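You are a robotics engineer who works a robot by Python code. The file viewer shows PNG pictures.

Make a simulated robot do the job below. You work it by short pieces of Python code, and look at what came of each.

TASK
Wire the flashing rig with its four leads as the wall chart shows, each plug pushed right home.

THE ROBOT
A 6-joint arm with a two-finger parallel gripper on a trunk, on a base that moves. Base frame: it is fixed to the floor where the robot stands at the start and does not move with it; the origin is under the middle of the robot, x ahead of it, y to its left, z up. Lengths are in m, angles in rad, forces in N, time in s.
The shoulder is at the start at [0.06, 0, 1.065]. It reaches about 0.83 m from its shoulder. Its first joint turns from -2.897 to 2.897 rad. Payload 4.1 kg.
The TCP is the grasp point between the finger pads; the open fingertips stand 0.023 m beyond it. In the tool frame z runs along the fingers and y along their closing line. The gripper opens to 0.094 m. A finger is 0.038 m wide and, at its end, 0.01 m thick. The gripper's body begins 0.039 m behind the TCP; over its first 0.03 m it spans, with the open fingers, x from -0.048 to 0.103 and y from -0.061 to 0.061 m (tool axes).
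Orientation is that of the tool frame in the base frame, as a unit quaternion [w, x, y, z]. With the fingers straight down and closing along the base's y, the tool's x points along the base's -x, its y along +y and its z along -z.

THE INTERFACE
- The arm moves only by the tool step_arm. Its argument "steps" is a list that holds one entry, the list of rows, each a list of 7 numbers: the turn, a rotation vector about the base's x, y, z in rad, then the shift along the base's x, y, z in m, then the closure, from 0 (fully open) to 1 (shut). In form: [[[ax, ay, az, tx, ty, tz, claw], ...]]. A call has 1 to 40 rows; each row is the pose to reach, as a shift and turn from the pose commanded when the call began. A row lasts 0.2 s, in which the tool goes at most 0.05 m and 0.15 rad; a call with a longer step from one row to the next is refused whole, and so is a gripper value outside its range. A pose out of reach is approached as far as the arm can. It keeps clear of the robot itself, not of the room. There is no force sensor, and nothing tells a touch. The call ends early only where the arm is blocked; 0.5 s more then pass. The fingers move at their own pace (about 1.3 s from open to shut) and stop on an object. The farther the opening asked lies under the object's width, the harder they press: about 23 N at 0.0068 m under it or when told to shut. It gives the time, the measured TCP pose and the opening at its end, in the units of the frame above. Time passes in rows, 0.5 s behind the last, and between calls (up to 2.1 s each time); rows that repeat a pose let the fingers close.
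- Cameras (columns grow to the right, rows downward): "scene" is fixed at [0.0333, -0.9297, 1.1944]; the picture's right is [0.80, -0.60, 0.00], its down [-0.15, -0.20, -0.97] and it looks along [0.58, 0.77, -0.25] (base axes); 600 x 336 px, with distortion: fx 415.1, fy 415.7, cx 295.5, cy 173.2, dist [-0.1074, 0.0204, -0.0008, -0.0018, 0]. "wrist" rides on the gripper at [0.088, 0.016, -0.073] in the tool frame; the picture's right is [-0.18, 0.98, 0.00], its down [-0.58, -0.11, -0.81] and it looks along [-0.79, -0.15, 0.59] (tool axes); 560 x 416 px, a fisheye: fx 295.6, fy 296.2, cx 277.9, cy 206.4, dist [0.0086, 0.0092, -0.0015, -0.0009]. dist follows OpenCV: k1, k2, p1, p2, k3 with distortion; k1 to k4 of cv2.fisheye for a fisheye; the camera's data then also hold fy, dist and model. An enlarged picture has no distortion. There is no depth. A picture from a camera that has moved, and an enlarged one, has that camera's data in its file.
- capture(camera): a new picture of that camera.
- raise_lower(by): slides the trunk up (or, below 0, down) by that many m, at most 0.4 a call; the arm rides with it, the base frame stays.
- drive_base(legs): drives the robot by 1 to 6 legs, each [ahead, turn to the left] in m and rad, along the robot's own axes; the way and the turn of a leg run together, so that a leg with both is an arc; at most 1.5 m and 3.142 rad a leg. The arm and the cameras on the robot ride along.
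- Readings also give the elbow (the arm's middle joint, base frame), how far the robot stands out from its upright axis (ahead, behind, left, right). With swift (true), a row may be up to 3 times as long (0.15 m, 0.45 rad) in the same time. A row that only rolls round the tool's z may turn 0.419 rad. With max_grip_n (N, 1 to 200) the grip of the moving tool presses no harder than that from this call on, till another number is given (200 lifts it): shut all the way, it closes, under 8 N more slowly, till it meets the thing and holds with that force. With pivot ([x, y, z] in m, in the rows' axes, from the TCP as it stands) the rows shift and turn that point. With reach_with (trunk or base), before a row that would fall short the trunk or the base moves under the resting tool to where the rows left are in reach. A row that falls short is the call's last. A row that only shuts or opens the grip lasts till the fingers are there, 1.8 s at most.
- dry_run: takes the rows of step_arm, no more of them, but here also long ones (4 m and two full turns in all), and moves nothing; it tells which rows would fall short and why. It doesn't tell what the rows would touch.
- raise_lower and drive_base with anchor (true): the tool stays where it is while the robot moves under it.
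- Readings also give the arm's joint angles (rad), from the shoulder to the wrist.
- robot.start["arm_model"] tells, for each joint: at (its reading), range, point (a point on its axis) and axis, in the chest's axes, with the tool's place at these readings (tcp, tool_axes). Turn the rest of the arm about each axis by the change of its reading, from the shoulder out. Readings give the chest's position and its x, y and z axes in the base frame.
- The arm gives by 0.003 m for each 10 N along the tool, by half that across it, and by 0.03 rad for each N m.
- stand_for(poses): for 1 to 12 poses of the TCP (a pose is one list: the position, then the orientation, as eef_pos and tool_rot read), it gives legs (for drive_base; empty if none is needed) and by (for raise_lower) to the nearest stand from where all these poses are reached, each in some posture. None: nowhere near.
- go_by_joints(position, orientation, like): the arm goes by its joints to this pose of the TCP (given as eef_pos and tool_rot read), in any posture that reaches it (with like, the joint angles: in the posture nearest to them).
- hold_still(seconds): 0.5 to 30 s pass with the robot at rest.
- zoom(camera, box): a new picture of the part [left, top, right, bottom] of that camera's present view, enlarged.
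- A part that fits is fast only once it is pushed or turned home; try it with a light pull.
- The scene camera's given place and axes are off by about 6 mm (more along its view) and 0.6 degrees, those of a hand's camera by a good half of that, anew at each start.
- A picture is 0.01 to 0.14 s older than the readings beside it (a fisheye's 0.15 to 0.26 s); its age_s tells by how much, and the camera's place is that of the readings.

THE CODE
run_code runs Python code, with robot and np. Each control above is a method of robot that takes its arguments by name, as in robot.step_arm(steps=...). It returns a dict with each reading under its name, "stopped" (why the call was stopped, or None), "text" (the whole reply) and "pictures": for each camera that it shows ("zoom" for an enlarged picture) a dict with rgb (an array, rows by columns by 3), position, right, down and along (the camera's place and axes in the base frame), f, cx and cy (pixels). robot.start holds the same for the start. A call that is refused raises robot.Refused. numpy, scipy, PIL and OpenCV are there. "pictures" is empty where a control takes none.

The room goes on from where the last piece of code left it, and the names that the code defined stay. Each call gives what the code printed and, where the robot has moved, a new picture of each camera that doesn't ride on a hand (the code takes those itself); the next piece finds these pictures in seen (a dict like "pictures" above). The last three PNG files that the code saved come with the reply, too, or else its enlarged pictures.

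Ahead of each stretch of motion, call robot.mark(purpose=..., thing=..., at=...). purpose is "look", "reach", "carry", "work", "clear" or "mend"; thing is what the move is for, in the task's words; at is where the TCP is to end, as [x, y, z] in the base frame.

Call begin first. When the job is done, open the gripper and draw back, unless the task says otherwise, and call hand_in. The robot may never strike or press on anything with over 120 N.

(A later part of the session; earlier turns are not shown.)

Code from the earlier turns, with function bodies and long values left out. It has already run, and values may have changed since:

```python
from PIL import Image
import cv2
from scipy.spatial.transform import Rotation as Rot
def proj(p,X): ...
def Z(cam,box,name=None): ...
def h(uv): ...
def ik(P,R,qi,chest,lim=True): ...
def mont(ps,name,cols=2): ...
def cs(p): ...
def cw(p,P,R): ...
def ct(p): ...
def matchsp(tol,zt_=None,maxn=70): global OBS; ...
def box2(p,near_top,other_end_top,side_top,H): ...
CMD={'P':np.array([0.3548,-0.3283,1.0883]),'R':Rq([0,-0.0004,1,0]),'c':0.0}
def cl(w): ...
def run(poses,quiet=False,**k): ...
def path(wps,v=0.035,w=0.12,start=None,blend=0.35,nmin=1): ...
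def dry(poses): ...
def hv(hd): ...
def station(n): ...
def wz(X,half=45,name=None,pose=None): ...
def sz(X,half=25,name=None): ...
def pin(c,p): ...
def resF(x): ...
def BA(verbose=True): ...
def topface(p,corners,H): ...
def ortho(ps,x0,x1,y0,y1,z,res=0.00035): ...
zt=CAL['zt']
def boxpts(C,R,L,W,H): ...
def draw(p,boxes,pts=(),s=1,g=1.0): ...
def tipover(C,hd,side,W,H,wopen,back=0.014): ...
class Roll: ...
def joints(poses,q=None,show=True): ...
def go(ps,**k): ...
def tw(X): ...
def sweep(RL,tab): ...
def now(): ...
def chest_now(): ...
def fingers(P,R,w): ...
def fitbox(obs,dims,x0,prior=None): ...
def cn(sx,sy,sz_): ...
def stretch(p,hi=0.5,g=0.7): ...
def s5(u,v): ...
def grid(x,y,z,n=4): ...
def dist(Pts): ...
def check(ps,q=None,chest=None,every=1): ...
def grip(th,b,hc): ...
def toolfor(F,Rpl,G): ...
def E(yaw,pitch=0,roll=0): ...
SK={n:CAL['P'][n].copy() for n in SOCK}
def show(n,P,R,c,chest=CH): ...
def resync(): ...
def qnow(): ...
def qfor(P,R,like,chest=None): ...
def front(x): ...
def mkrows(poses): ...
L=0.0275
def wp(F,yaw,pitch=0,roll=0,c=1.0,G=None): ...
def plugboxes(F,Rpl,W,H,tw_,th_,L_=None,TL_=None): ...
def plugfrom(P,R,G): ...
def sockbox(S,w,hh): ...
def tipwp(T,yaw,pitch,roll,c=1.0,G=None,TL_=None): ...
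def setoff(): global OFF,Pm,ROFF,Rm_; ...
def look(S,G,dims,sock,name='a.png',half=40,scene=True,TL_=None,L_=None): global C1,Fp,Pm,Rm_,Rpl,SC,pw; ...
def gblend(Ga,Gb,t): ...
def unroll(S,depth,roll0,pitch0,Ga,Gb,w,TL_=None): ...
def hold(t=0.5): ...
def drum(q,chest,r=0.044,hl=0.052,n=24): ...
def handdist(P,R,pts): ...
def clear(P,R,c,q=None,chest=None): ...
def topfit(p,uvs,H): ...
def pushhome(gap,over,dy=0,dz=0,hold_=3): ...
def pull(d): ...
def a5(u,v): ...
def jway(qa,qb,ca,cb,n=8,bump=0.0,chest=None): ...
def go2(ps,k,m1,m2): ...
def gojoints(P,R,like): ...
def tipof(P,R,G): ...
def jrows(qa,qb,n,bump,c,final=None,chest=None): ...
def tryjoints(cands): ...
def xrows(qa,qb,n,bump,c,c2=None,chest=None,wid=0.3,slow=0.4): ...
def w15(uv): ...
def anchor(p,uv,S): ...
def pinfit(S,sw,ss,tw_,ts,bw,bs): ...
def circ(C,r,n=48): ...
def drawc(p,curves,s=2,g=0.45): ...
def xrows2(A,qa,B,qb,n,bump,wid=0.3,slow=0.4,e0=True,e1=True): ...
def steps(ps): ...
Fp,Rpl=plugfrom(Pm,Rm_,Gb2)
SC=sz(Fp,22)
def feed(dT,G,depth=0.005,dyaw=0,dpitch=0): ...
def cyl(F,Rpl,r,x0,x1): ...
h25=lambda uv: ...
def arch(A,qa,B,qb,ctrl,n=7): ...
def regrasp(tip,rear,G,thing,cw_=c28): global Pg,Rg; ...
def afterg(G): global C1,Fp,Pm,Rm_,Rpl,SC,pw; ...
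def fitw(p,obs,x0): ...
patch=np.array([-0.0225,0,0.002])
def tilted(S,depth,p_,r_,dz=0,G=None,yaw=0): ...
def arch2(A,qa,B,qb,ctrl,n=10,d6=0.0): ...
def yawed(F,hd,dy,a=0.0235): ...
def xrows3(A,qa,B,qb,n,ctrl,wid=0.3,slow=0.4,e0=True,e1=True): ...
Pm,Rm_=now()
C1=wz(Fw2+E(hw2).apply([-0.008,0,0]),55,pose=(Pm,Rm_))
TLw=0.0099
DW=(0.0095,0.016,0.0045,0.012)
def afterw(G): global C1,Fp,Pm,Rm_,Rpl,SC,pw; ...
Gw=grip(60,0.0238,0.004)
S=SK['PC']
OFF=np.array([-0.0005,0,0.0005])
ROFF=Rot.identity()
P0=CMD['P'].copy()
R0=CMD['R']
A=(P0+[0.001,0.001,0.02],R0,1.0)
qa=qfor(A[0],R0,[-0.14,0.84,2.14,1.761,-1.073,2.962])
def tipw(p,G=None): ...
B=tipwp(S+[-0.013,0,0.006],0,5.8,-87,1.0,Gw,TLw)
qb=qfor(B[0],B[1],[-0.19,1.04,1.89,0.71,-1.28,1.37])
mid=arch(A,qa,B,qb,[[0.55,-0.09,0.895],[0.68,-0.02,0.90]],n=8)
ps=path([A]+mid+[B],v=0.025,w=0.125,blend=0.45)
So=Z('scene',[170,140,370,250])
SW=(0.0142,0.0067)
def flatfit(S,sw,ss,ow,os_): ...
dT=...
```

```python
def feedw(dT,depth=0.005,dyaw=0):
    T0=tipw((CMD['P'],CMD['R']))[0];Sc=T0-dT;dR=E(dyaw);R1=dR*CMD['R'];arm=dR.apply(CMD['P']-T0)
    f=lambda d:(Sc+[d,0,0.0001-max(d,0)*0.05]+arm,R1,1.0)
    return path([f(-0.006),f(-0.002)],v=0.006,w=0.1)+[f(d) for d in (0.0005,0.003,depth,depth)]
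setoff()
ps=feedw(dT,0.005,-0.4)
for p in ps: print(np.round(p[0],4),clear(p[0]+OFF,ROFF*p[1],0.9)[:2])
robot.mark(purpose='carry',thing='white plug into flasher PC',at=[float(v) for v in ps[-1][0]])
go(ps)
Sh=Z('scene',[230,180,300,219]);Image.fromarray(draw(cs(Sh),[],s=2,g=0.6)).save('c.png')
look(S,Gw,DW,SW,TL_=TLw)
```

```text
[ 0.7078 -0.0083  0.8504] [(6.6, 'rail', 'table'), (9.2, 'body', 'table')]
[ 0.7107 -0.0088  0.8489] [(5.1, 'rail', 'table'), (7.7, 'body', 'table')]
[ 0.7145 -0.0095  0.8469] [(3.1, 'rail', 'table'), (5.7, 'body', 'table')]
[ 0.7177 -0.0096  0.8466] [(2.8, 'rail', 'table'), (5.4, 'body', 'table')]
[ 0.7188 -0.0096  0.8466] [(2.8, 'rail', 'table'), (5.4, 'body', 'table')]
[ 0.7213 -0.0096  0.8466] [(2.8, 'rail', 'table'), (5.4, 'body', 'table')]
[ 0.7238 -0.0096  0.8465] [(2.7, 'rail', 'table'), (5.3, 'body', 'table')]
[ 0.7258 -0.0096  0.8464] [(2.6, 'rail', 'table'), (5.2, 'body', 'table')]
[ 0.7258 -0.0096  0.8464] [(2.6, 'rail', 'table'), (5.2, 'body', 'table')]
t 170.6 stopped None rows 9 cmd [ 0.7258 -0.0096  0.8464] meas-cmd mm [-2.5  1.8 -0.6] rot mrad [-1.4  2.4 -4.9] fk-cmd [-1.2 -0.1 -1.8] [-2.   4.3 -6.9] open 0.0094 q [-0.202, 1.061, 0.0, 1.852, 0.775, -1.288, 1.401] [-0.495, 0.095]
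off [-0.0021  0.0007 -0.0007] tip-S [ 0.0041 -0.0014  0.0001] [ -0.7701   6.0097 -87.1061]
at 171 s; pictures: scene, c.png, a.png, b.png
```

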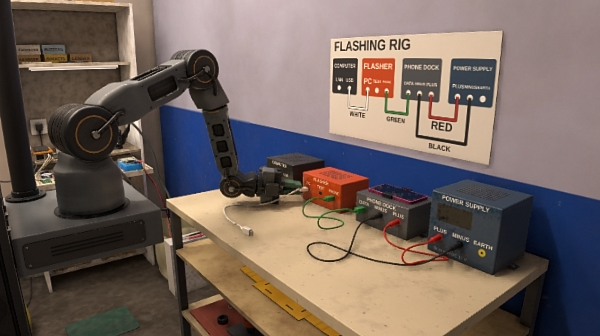

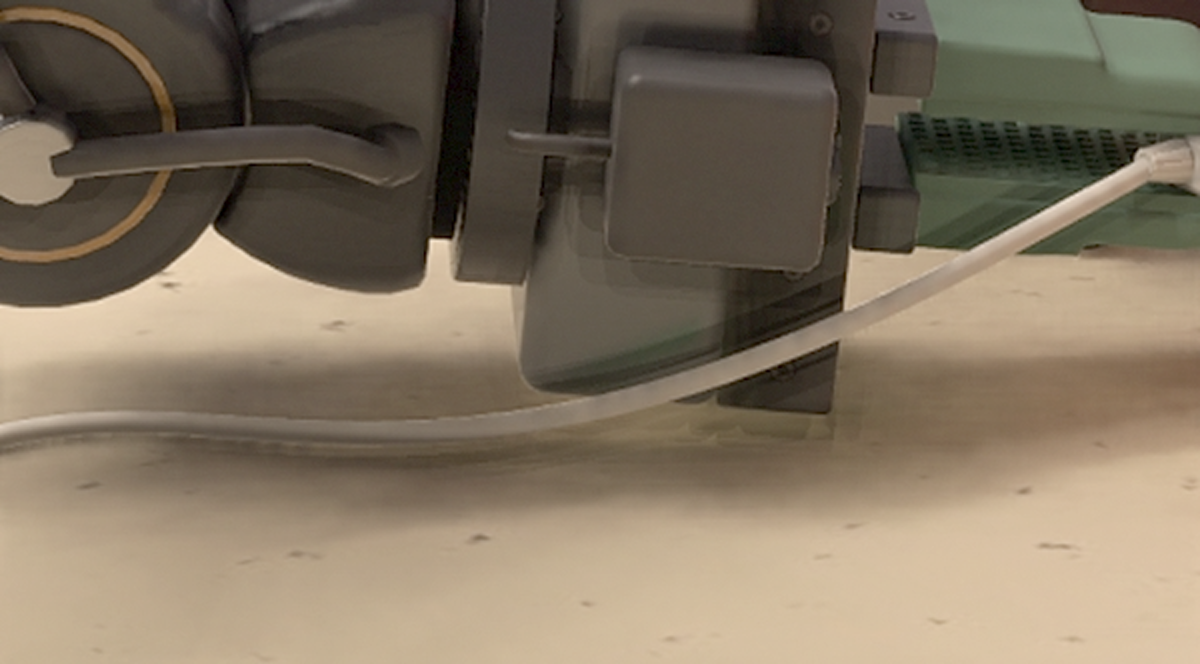

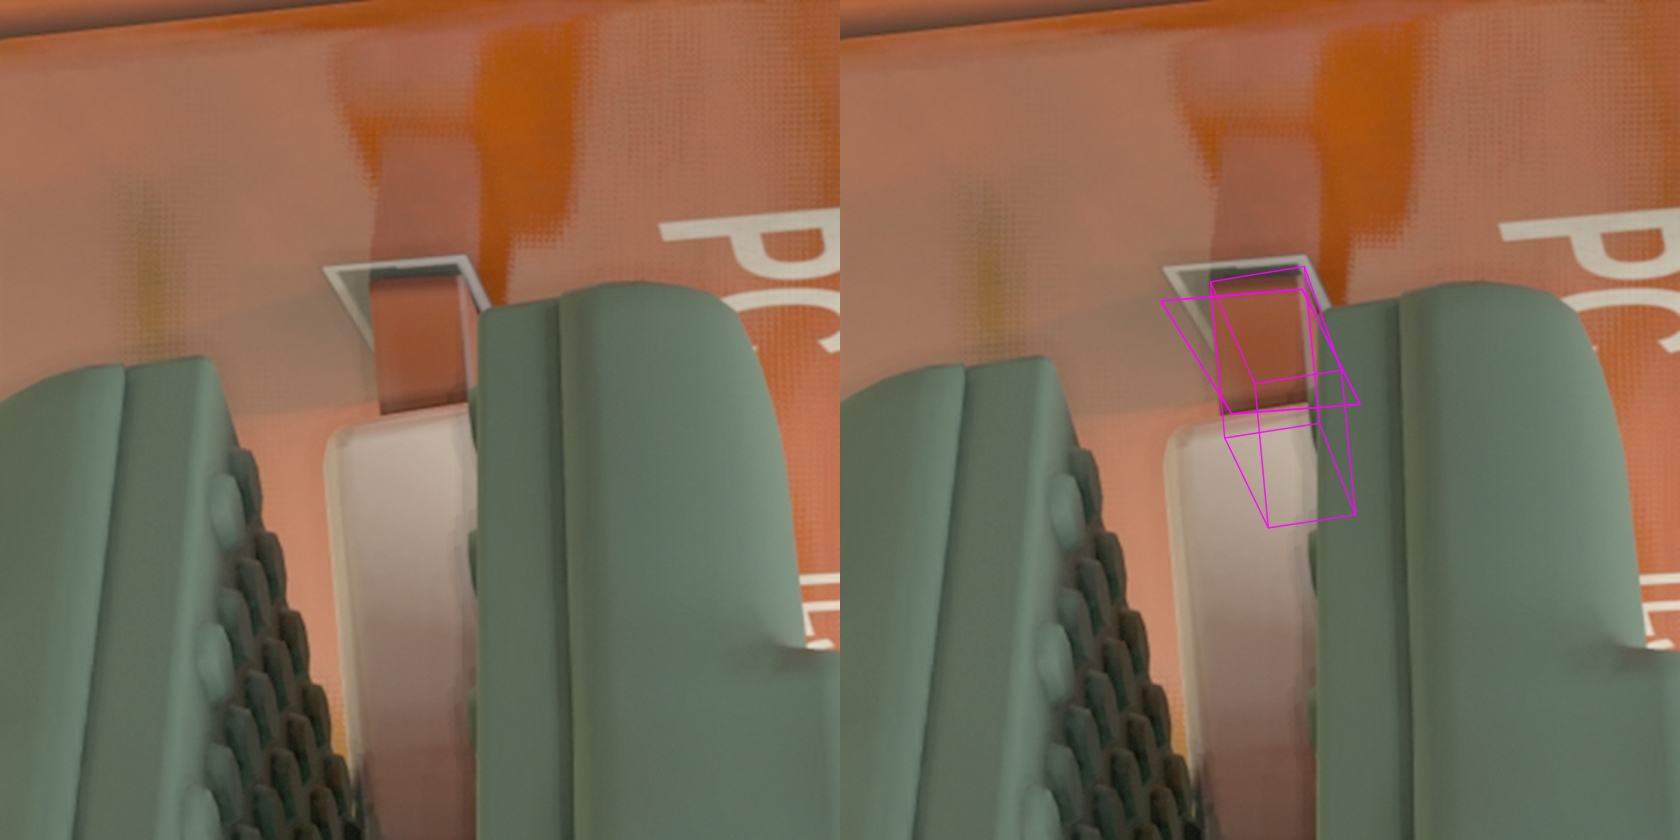

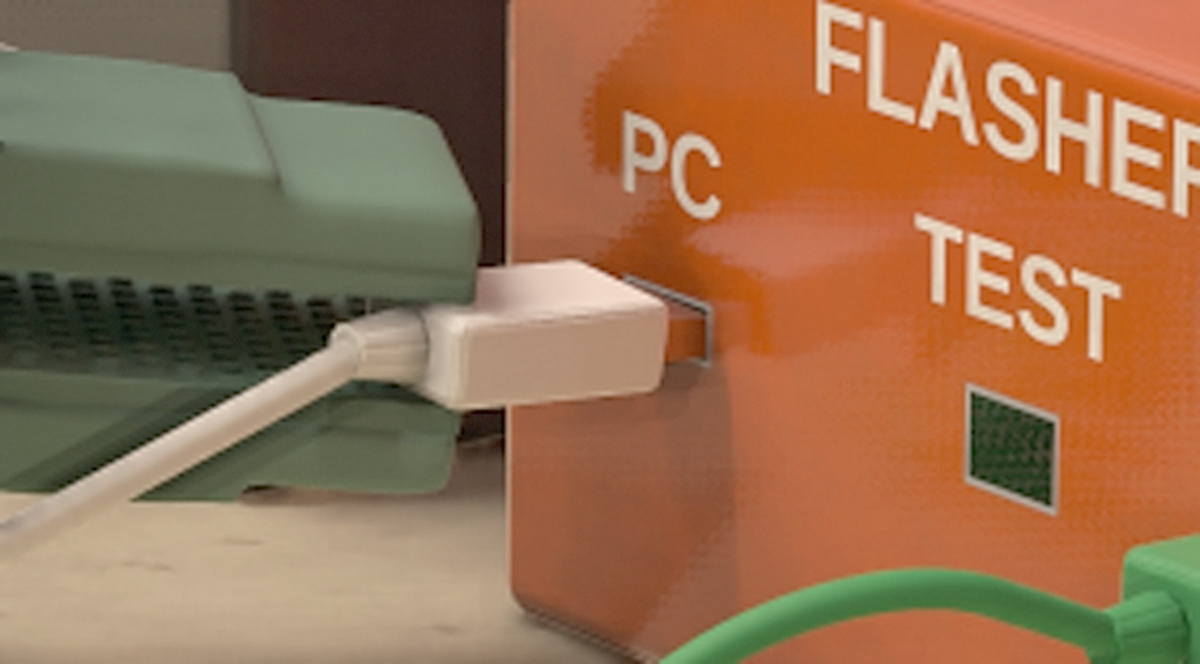

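```python
def pushw(tot,dy,dz,dp=0.5):
    P_=CMD['P'].copy();R_=CMD['R'];F_,Rp_=plugfrom(P_,R_,Gw);C=F_+Rp_.apply(patch);n=int(np.ceil(tot/0.0025));out=[]
    for t in np.linspace(0,1,n+1)[1:]:
        u=min(1,t*1.6);dR=E(0,dp*u)
        out.append((C+dR.apply(P_-C)+[tot*t,dy*min(1,0.3+t),dz*u],dR*R_,1.0))
    return out+[out[-1]]*2
ps=pushw(0.014,0.001,-0.0012)
for p in ps[::2]: print(np.round(p[0],4),clear(p[0]+OFF,ROFF*p[1],0.9)[:2])
robot.mark(purpose='work',thing='press white plug home in flasher PC',at=[float(v) for v in CMD['P']+[0.005,0.001,-0.001]])
go(ps)
Sh=Z('scene',[230,180,300,219]);Image.fromarray(draw(cs(Sh),[],s=2,g=0.6)).save('c.png')
look(S,Gw,DW,SW,TL_=TLw)
```

```text
[ 0.7282 -0.0091  0.8461] [(2.3, 'rail', 'table'), (4.6, 'finger', 'flasher')]
[ 0.7329 -0.0088  0.8455] [(-0.1, 'finger', 'flasher'), (1.9, 'rail', 'table')]
[ 0.7375 -0.0086  0.8453] [(-2.0, 'finger', 'flasher'), (1.7, 'rail', 'table')]
[ 0.7399 -0.0086  0.8453] [(-2.0, 'finger', 'flasher'), (1.7, 'rail', 'table')]
t 172.3 stopped None rows 8 cmd [ 0.7399 -0.0086  0.8453] meas-cmd mm [-9.4  0.4  0.8] rot mrad [ -5.6   0.1 -15.9] fk-cmd [-7.2 -0.1 -1.7] [ -3.7   2.6 -18.5] open 0.0094 q [-0.204, 1.072, 0.0, 1.815, 0.796, -1.267, 1.374] [-0.495, 0.095]
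off [-0.0083  0.0002 -0.0002] tip-S [ 0.0115 -0.0014 -0.0007] [ -1.4411   6.3951 -87.2535]
at 172 s; pictures: scene, c.png, a.png, b.png
```

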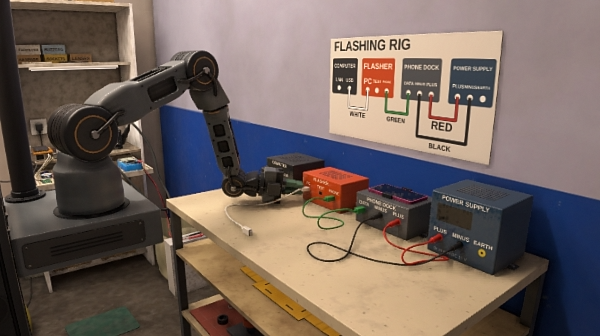

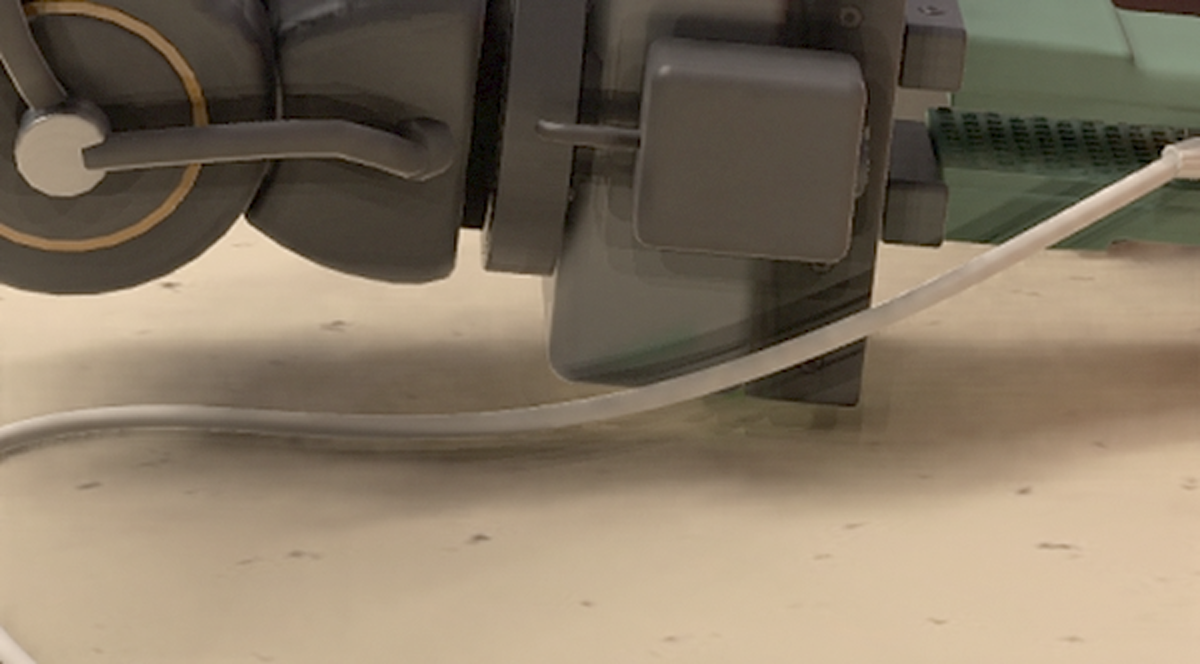

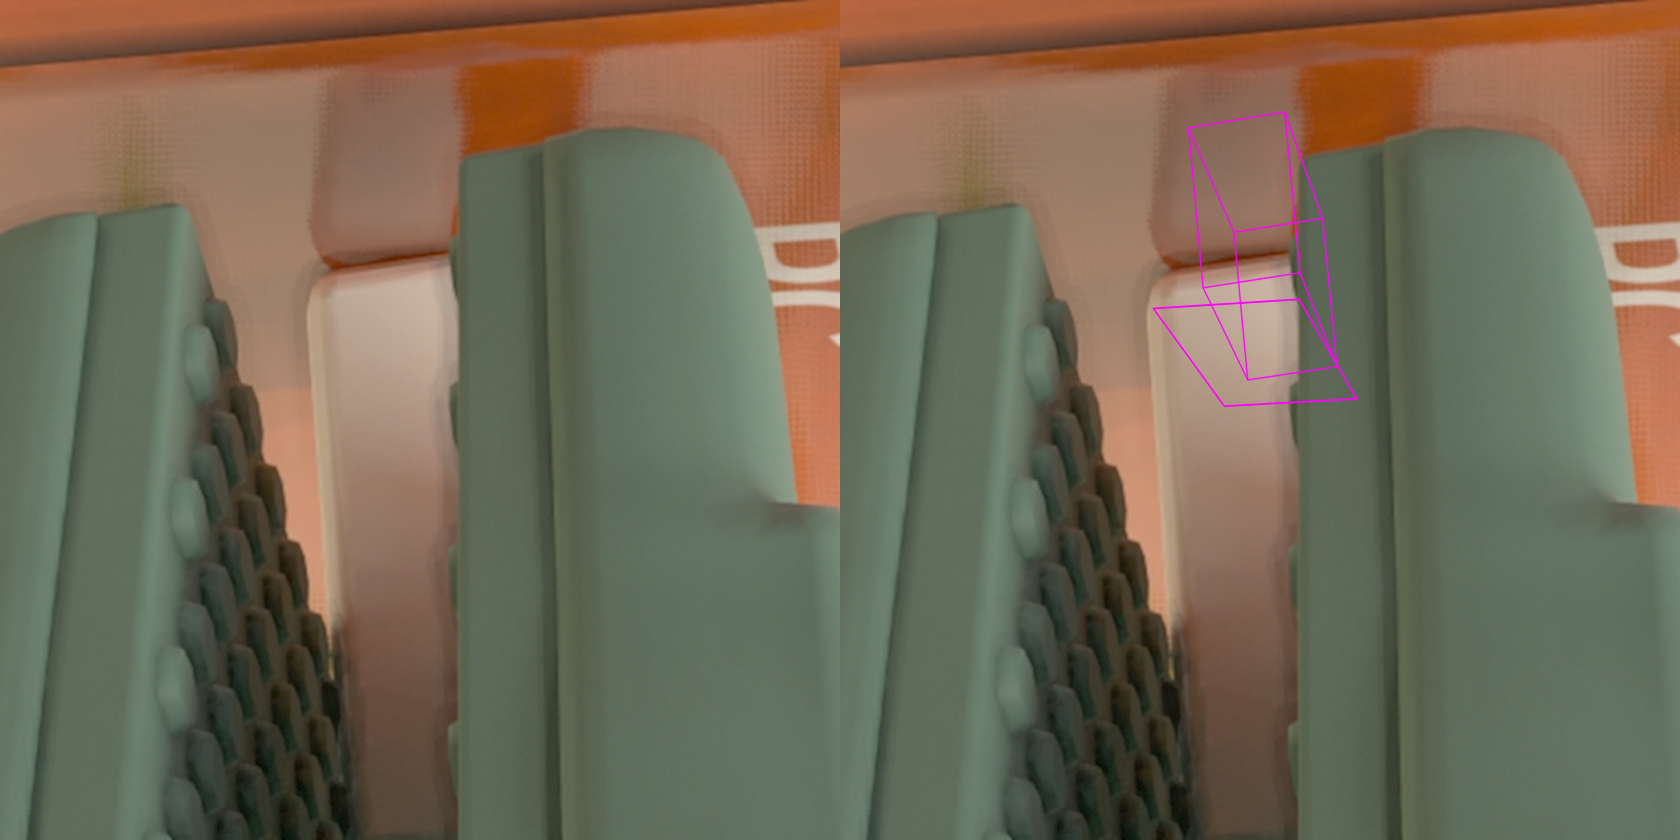

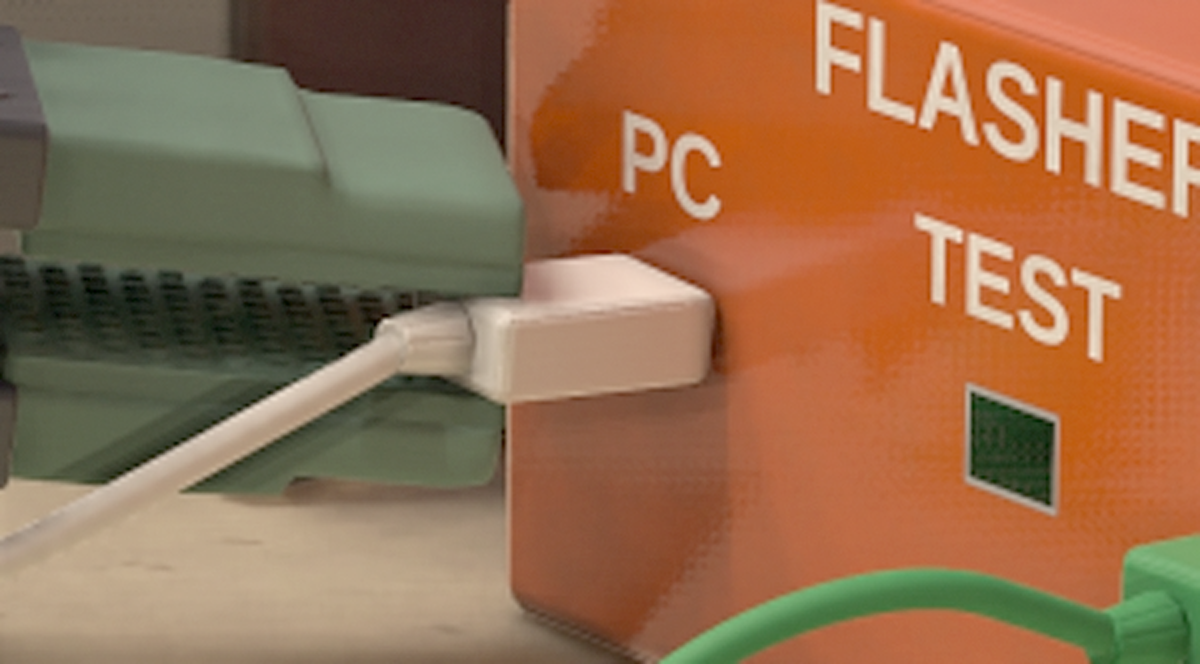

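```python
ps=[(P+[0,-0.0005*min(1,(i+1)/3),0],R,c) for i,(P,R,c) in enumerate(pull(0.0095))]
robot.mark(purpose='work',thing='light pull on white plug in flasher PC',at=[float(v) for v in ps[-1][0]])
go(ps)
look(S,Gw,DW,SW,TL_=TLw,half=25)
Sw=Z('scene',[226,218,270,243]);Image.fromarray(draw(cs(Sw),[],s=2,g=1.3)).save('c.png')
```

```text
t 173.4 stopped None rows 5 cmd [ 0.7304 -0.0091  0.8453] meas-cmd mm [-0.2  0.4  0.7] rot mrad [ 1.7 -3.1 -3.1] fk-cmd [ 0.8 -0.3 -0.5] [-0.3 -2.5 -5.9] open 0.0094 q [-0.199, 1.066, 0.0, 1.829, 0.775, -1.272, 1.389] [-0.495, 0.095]
off [0.0001 0.0001 0.0006] tip-S [ 0.0107 -0.0014  0.0001] [ -0.6815   6.1453 -86.981 ]
at 173 s; pictures: scene, a.png, b.png, c.png
```

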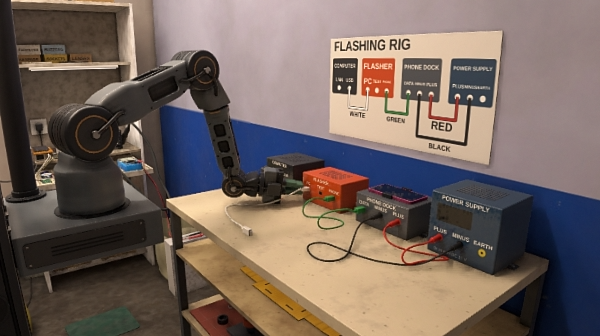

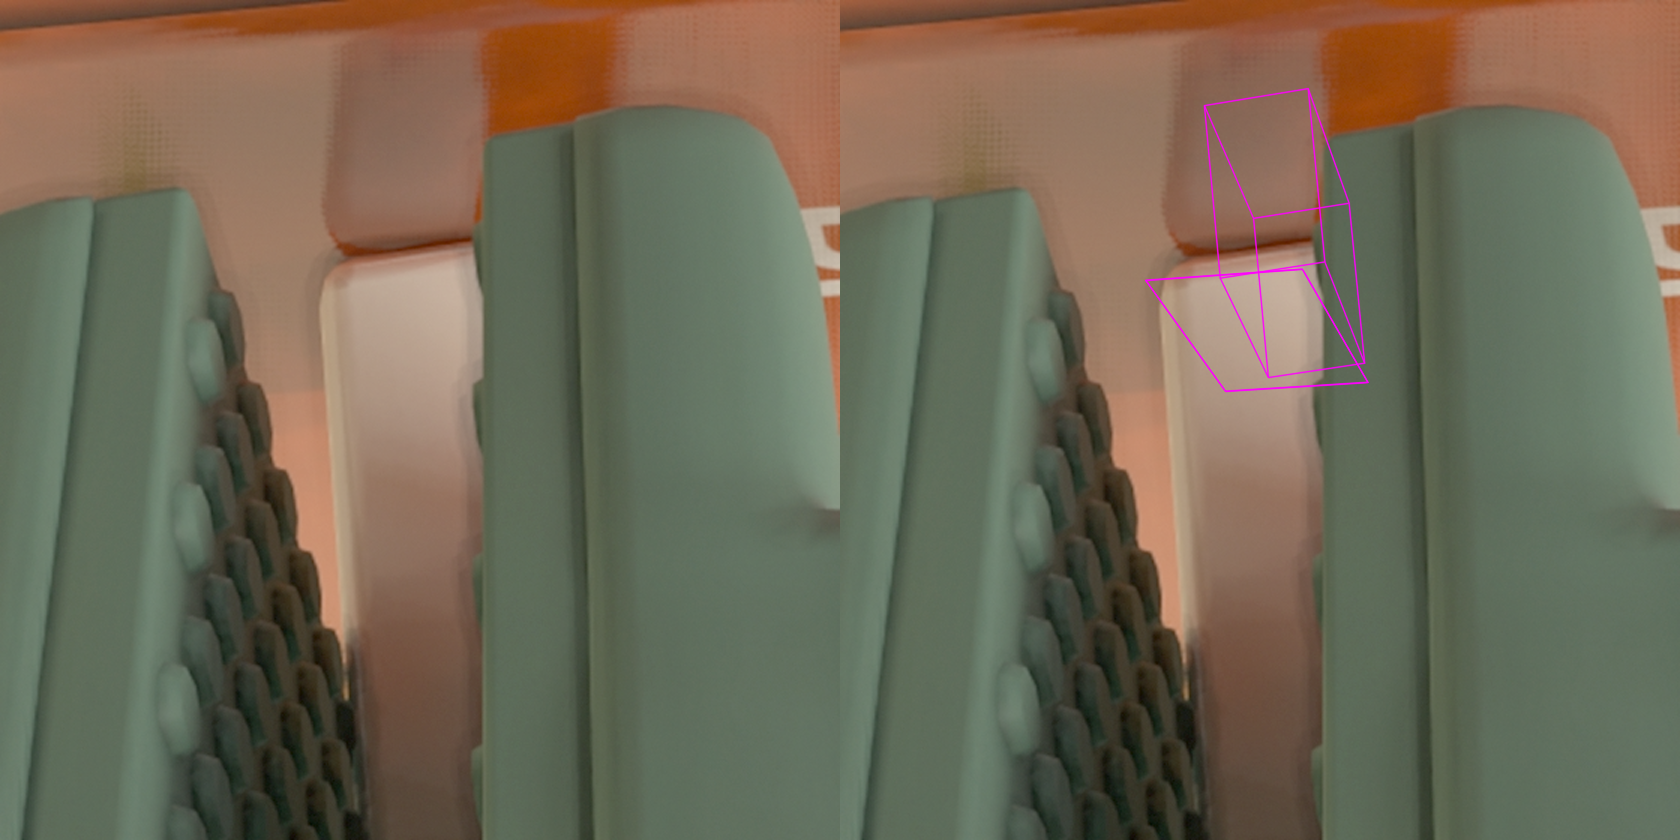

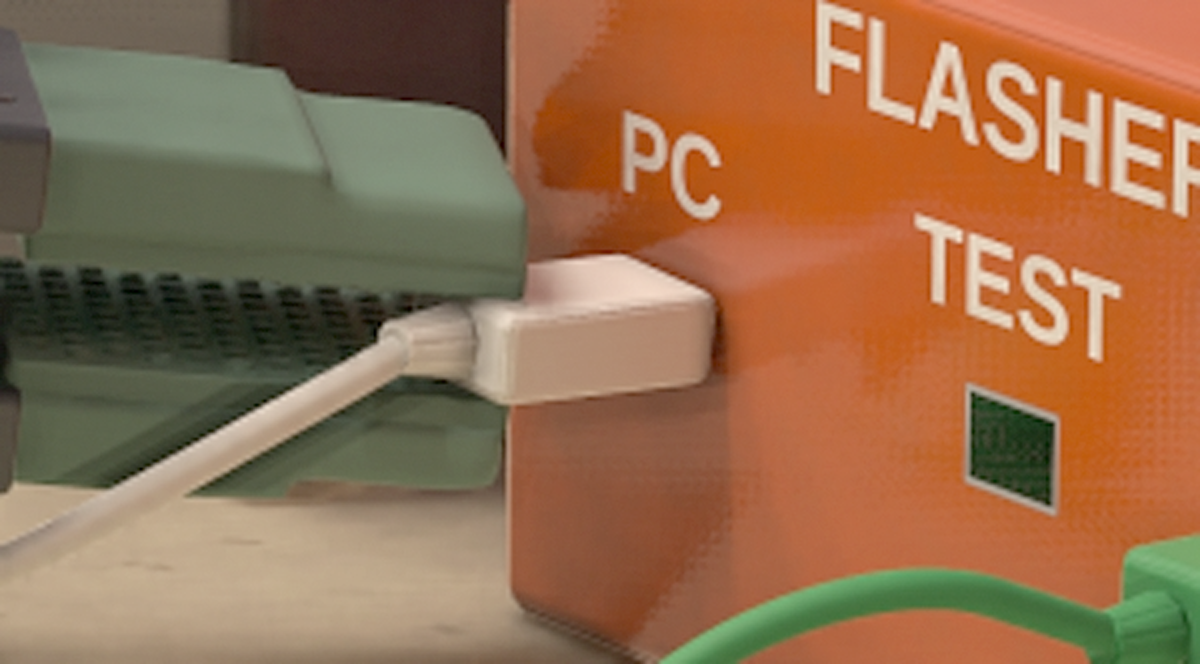

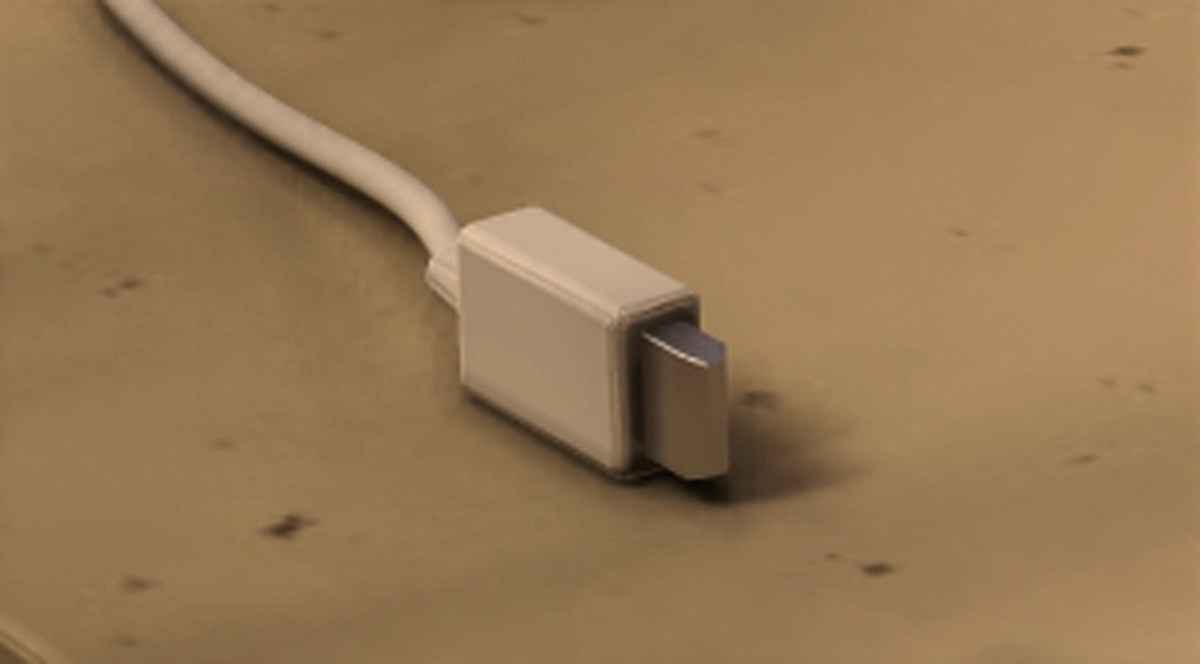

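```python
p=cs(Sw)
w1=fitw(p,[((-1,-1,1),(457,232)),((-1,1,1),(537,203)),((0,-1,1),(619,324)),((0,1,1),(701,294)),((-1,-1,-1),(463,390)),((0,-1,-1),(621,481))],[0.49,-0.15,-90,0.016,0.009])
Image.fromarray(draw(p,plugboxes(np.array([w1[0],w1[1],zt+w1[3]/2]),E(w1[2]),w1[4],w1[3],0.0045,0.012,None,TLw),s=2,g=1.3)).save('b.png')
Fw1=np.array([w1[0],w1[1],0.808]);hw1=w1[2]+1.3
for dy in (0,-6,-10,-14):
    o=[]
    for th in (56,58,60):
        Fq,hq=yawed(Fw1,hw1,dy,0.021);P,R=toolfor(Fq,E(hq),grip(th,0.0235,0.004))
        q,e=ik(P,R,[-0.15,0.83,0,2.24,1.54,-1.08,3.06],chest_now(),lim=False);o.append(np.round(q[[3,4,5,6]],3))
    print(round(hq,1),*o)
So=Z('scene',[170,140,370,250]);Image.fromarray(draw(cs(So),[],s=2.5,g=0.9)).save('c.png')
```

```text
[  0.4935  -0.1464 -88.531    0.0157   0.0089] [-0.5 -1.3  0.7  1.7 -0.5 -1.7  0.2  1.3 -0.8 -0.8  1.   0.8]
-87.2 [ 2.294  1.682 -0.984  3.043] [ 2.285  1.685 -1.019  3.058] [ 2.275  1.689 -1.053  3.072]
-93.2 [ 2.239  1.806 -1.002  2.995] [ 2.229  1.808 -1.036  3.009] [ 2.219  1.81  -1.069  3.022]
-97.2 [ 2.203  1.885 -1.017  2.967] [ 2.192  1.885 -1.051  2.98 ] [ 2.18   1.886 -1.085  2.993]
-101.2 [ 2.166  1.959 -1.036  2.942] [ 2.154  1.958 -1.07   2.954] [ 2.142  1.959 -1.103  2.966]
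at 173 s; pictures: b.png, c.png
```

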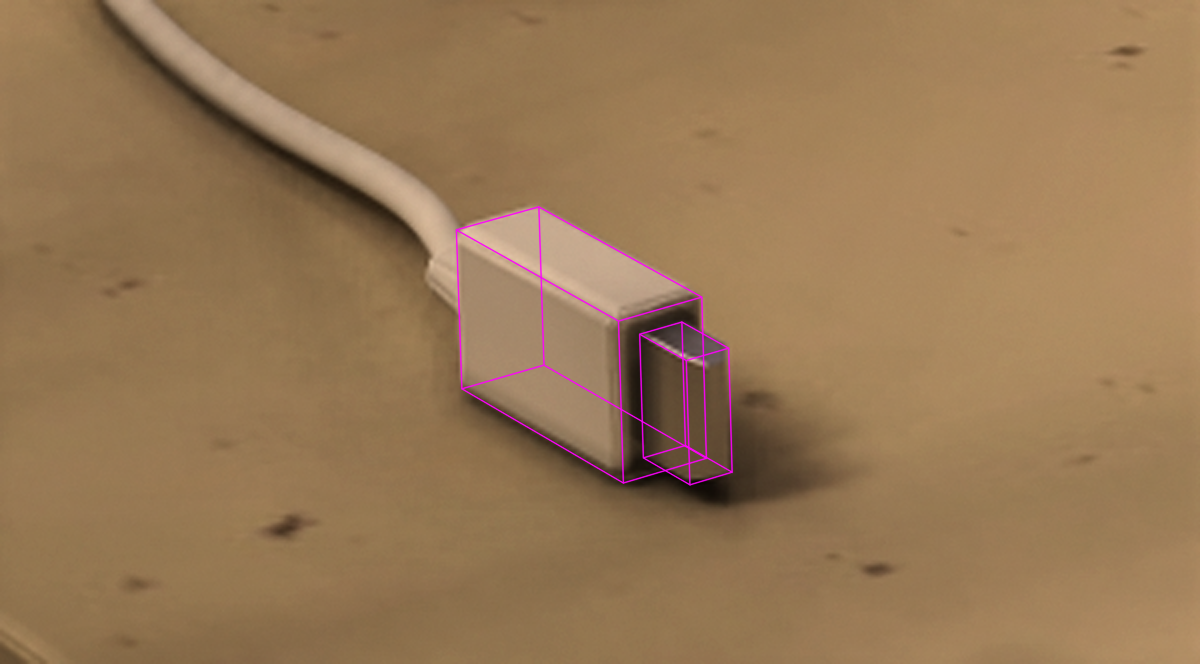

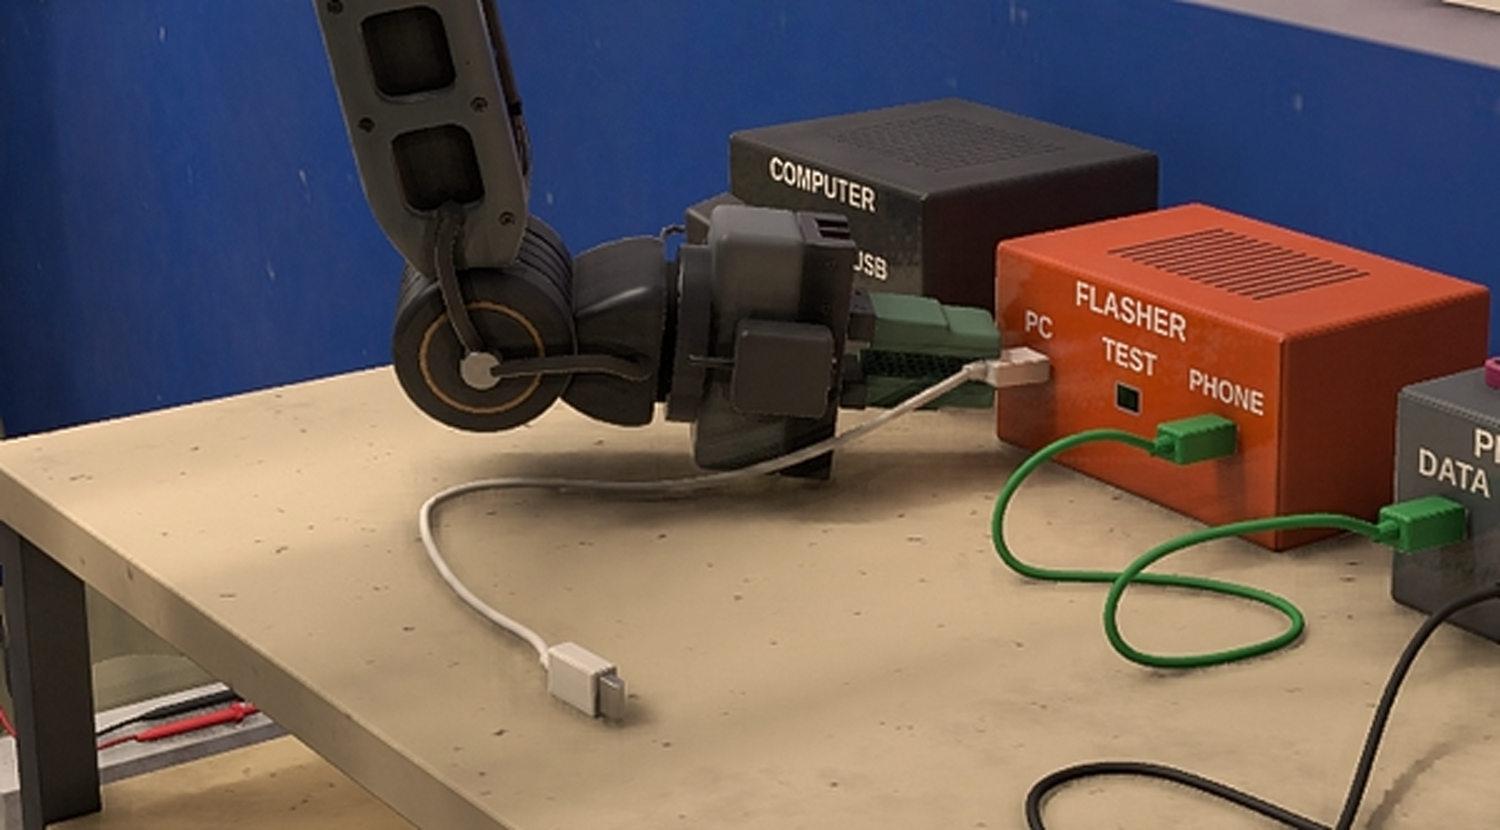

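```python
c26=cl(0.026)
robot.mark(purpose='clear',thing='white plug in flasher PC',at=[float(v) for v in CMD['P']+[-0.012,0.022,0.025]])
go([(CMD['P'],CMD['R'],c26)])
look(S,Gw,DW,SW,TL_=TLw,half=30)
Fh=S.copy();bx=[boxpts(Fh+[-L/2,0,0],Rot.identity(),L,0.016,0.0095)]
pc_,e=anchor(cs(SC),h((667,321)),S)
A_=draw(pc_,[],s=2,g=0.9);B_=draw(pc_,bx,s=2,g=0.9)
mont([cv2.resize(x[200:460,400:780],None,fx=2,fy=2,interpolation=cv2.INTER_CUBIC) for x in (A_,B_)],'b.png')
```

```text
t 174.2 stopped None rows 1 cmd [ 0.7304 -0.0091  0.8453] meas-cmd mm [-0.3  0.4  0.7] rot mrad [ 1.7 -3.1 -3.1] fk-cmd [ 0.8 -0.3 -0.5] [-0.3 -2.5 -5.9] open 0.0259 q [-0.199, 1.066, 0.0, 1.829, 0.775, -1.272, 1.389] [-0.495, 0.095]
off [0.     0.0001 0.0006] tip-S [ 0.0107 -0.0014  0.0001] [ -0.6815   6.1453 -86.981 ]
at 174 s; pictures: scene, a.png, b.png
```

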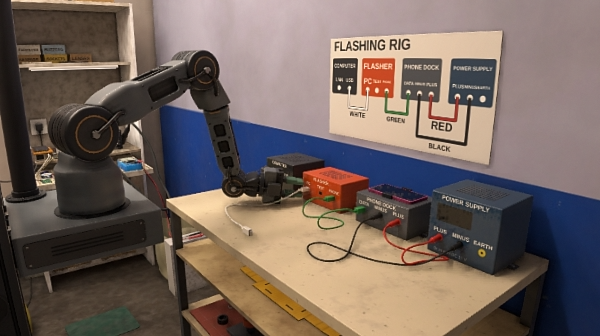

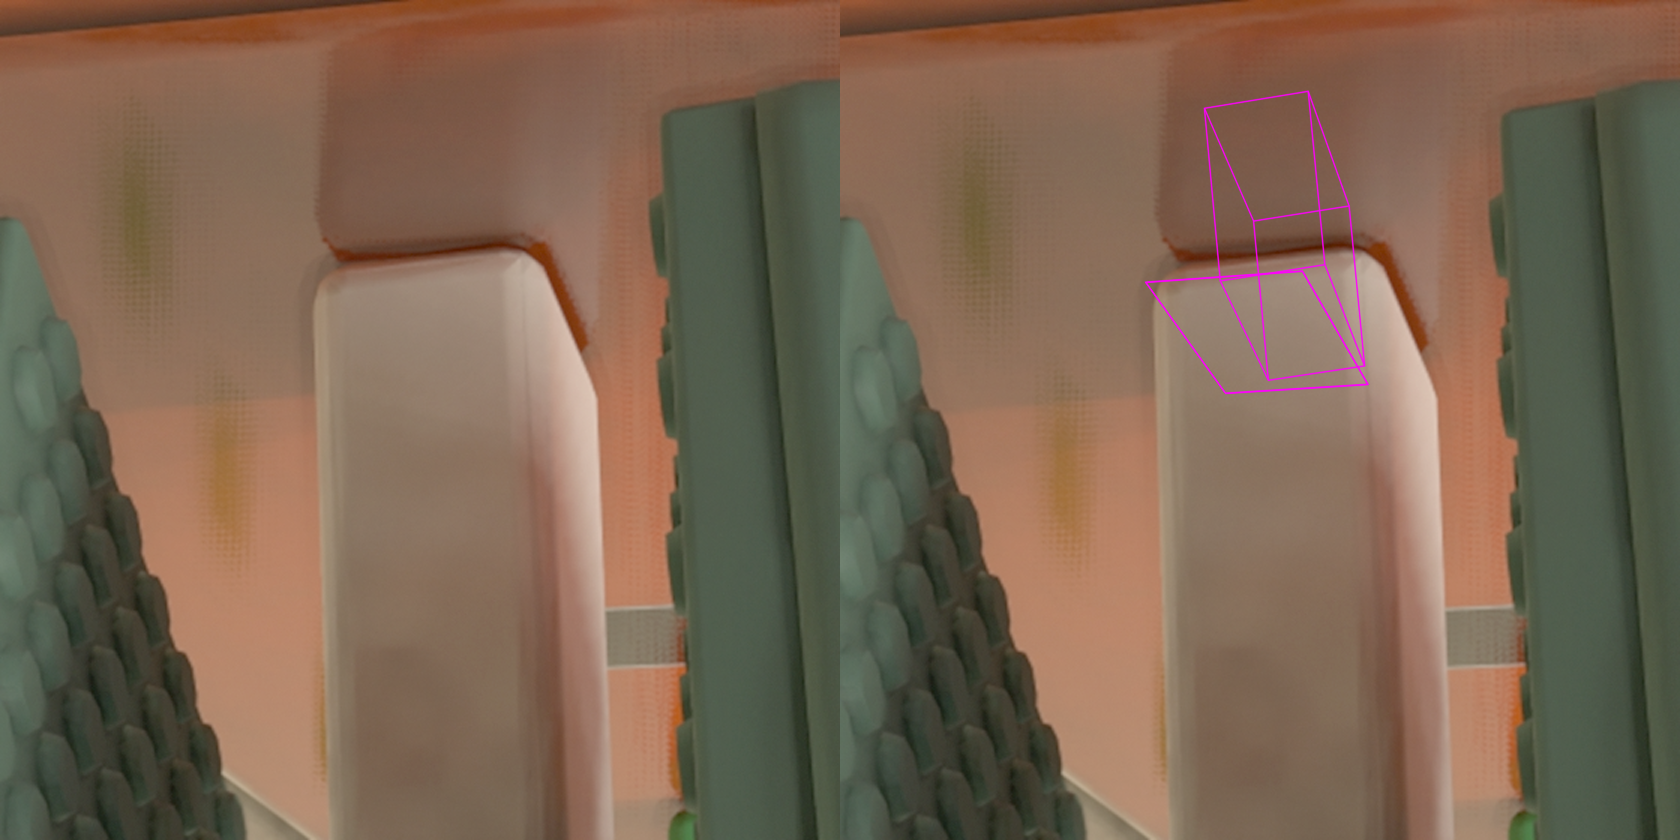

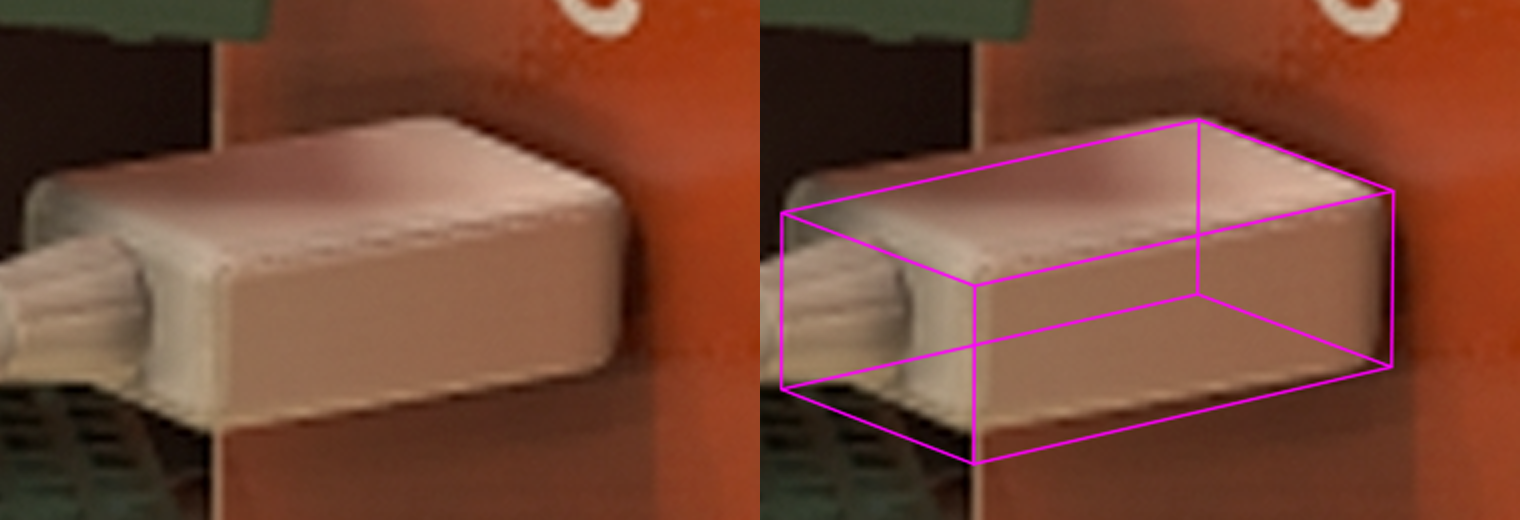

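```python
def seated(n,dims,half=9,g=0.8):
    S_=SK[n];p=cs(sz(S_-[0.012,0,0],half*1.8))
    if dims: return draw(p,[boxpts(S_+[-L/2,0,0],Rot.identity(),L,*dims)],s=1.3,g=g)
    return drawc(p,cyl(S_,Rot.identity(),0.006,0,-L),1.3,g)
mont([seated('PC',(0.016,0.0095)),seated('PHONE',(0.014,0.012)),seated('DATA',(0.014,0.012)),seated('dM',None,g=0.5),seated('dP',None),seated('pP',None)],'a.png')
```

```text
at 174 s; pictures: a.png
```

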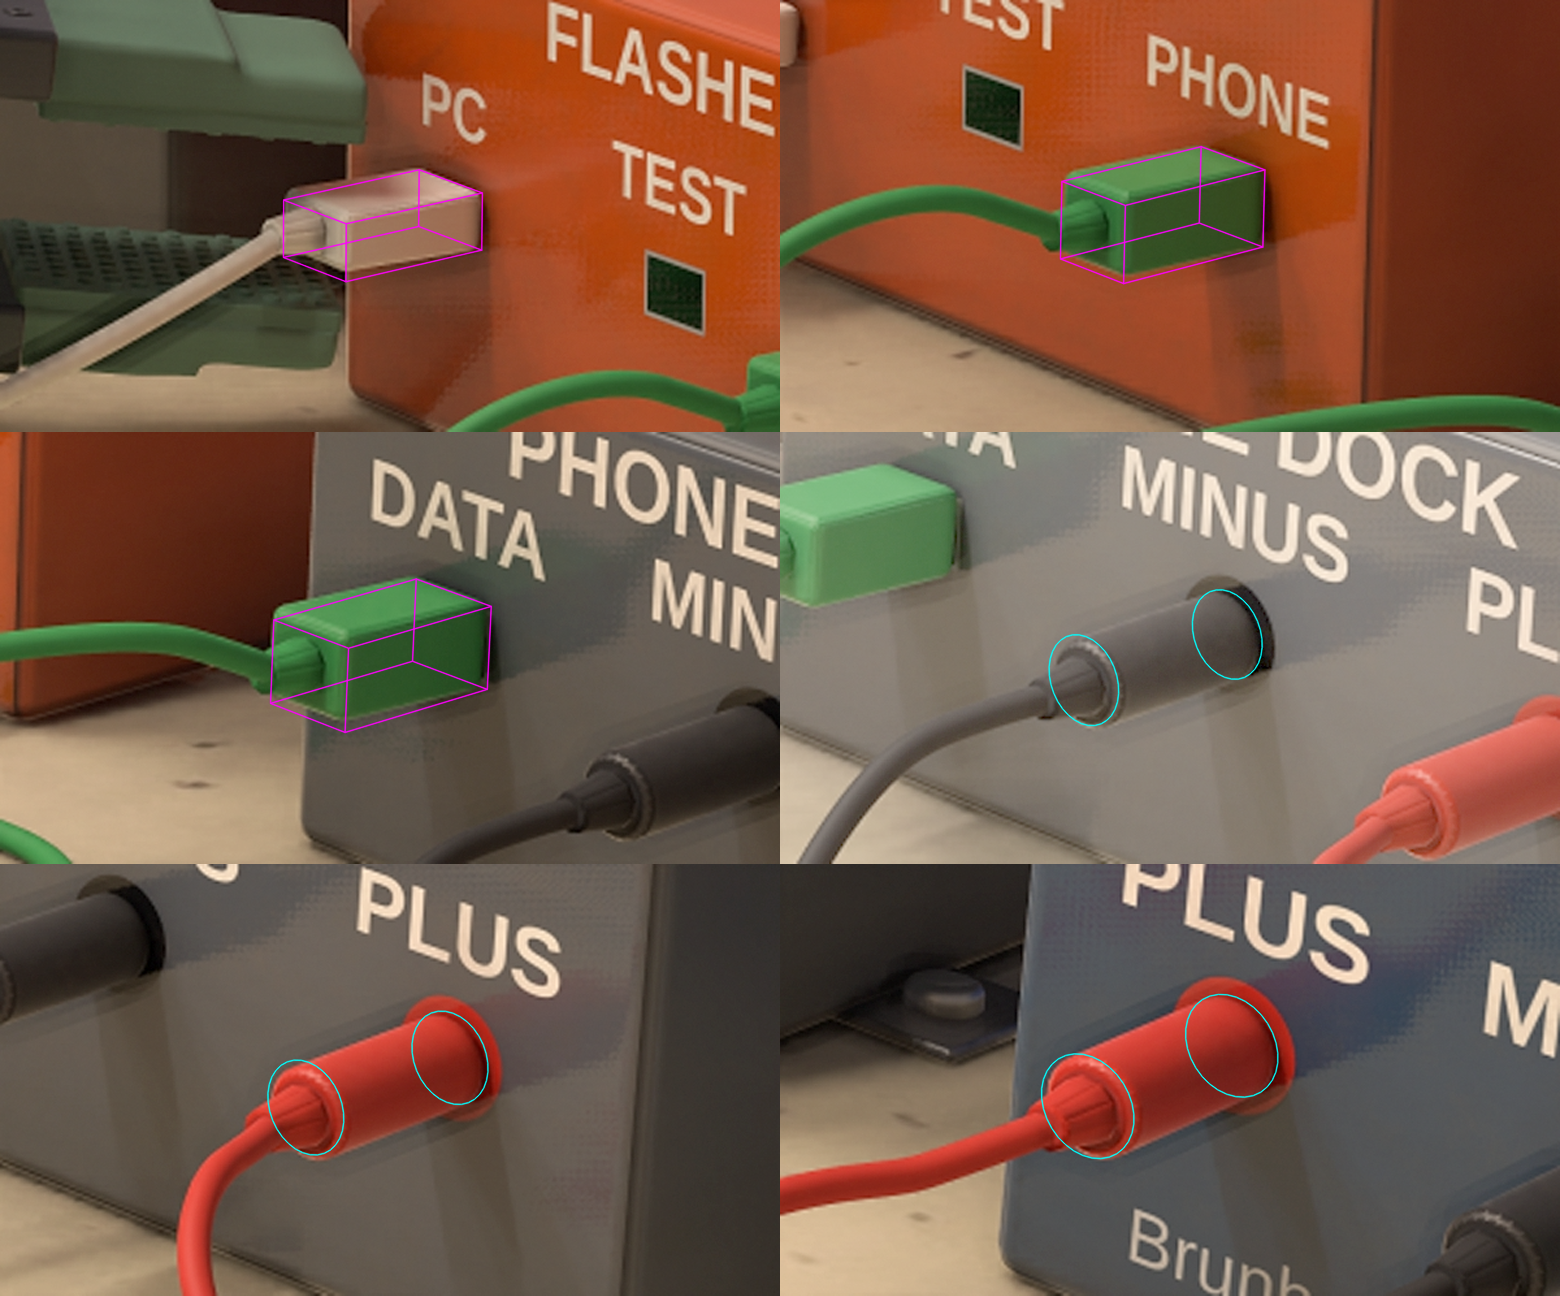

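```python
ims=[]
for n in ('PC','PHONE','DATA'):
    S_=SK[n];p=cs(sz(S_-[0.008,0,0],11));ims.append(draw(p,[],s=1.6,g=0.7))
    W_,H_={'PC':(0.016,0.0095)}.get(n,(0.014,0.012))
    im=draw(p,[boxpts(S_,Rot.identity(),0,W_,H_)],s=1.6,g=0.7);ims.append(im)
    print(n,proj(p,S_)*1.6,(proj(p,S_)-proj(p,S_-[0.001,0,0]))*1.6,(proj(p,S_)-proj(p,S_+[0,0.001,0]))*1.6)
mont(ims,'a.png')
```

```text
PC [[532.0621 256.3439]] [[ 5.9961 -1.365 ]] [[4.853  1.7986]]
PHONE [[534.0072 251.508 ]] [[ 6.1459 -1.5752]] [[5.5976 2.0746]]
DATA [[521.5053 246.7071]] [[ 6.2748 -1.8526]] [[6.5786 2.4387]]
at 174 s; pictures: a.png
```

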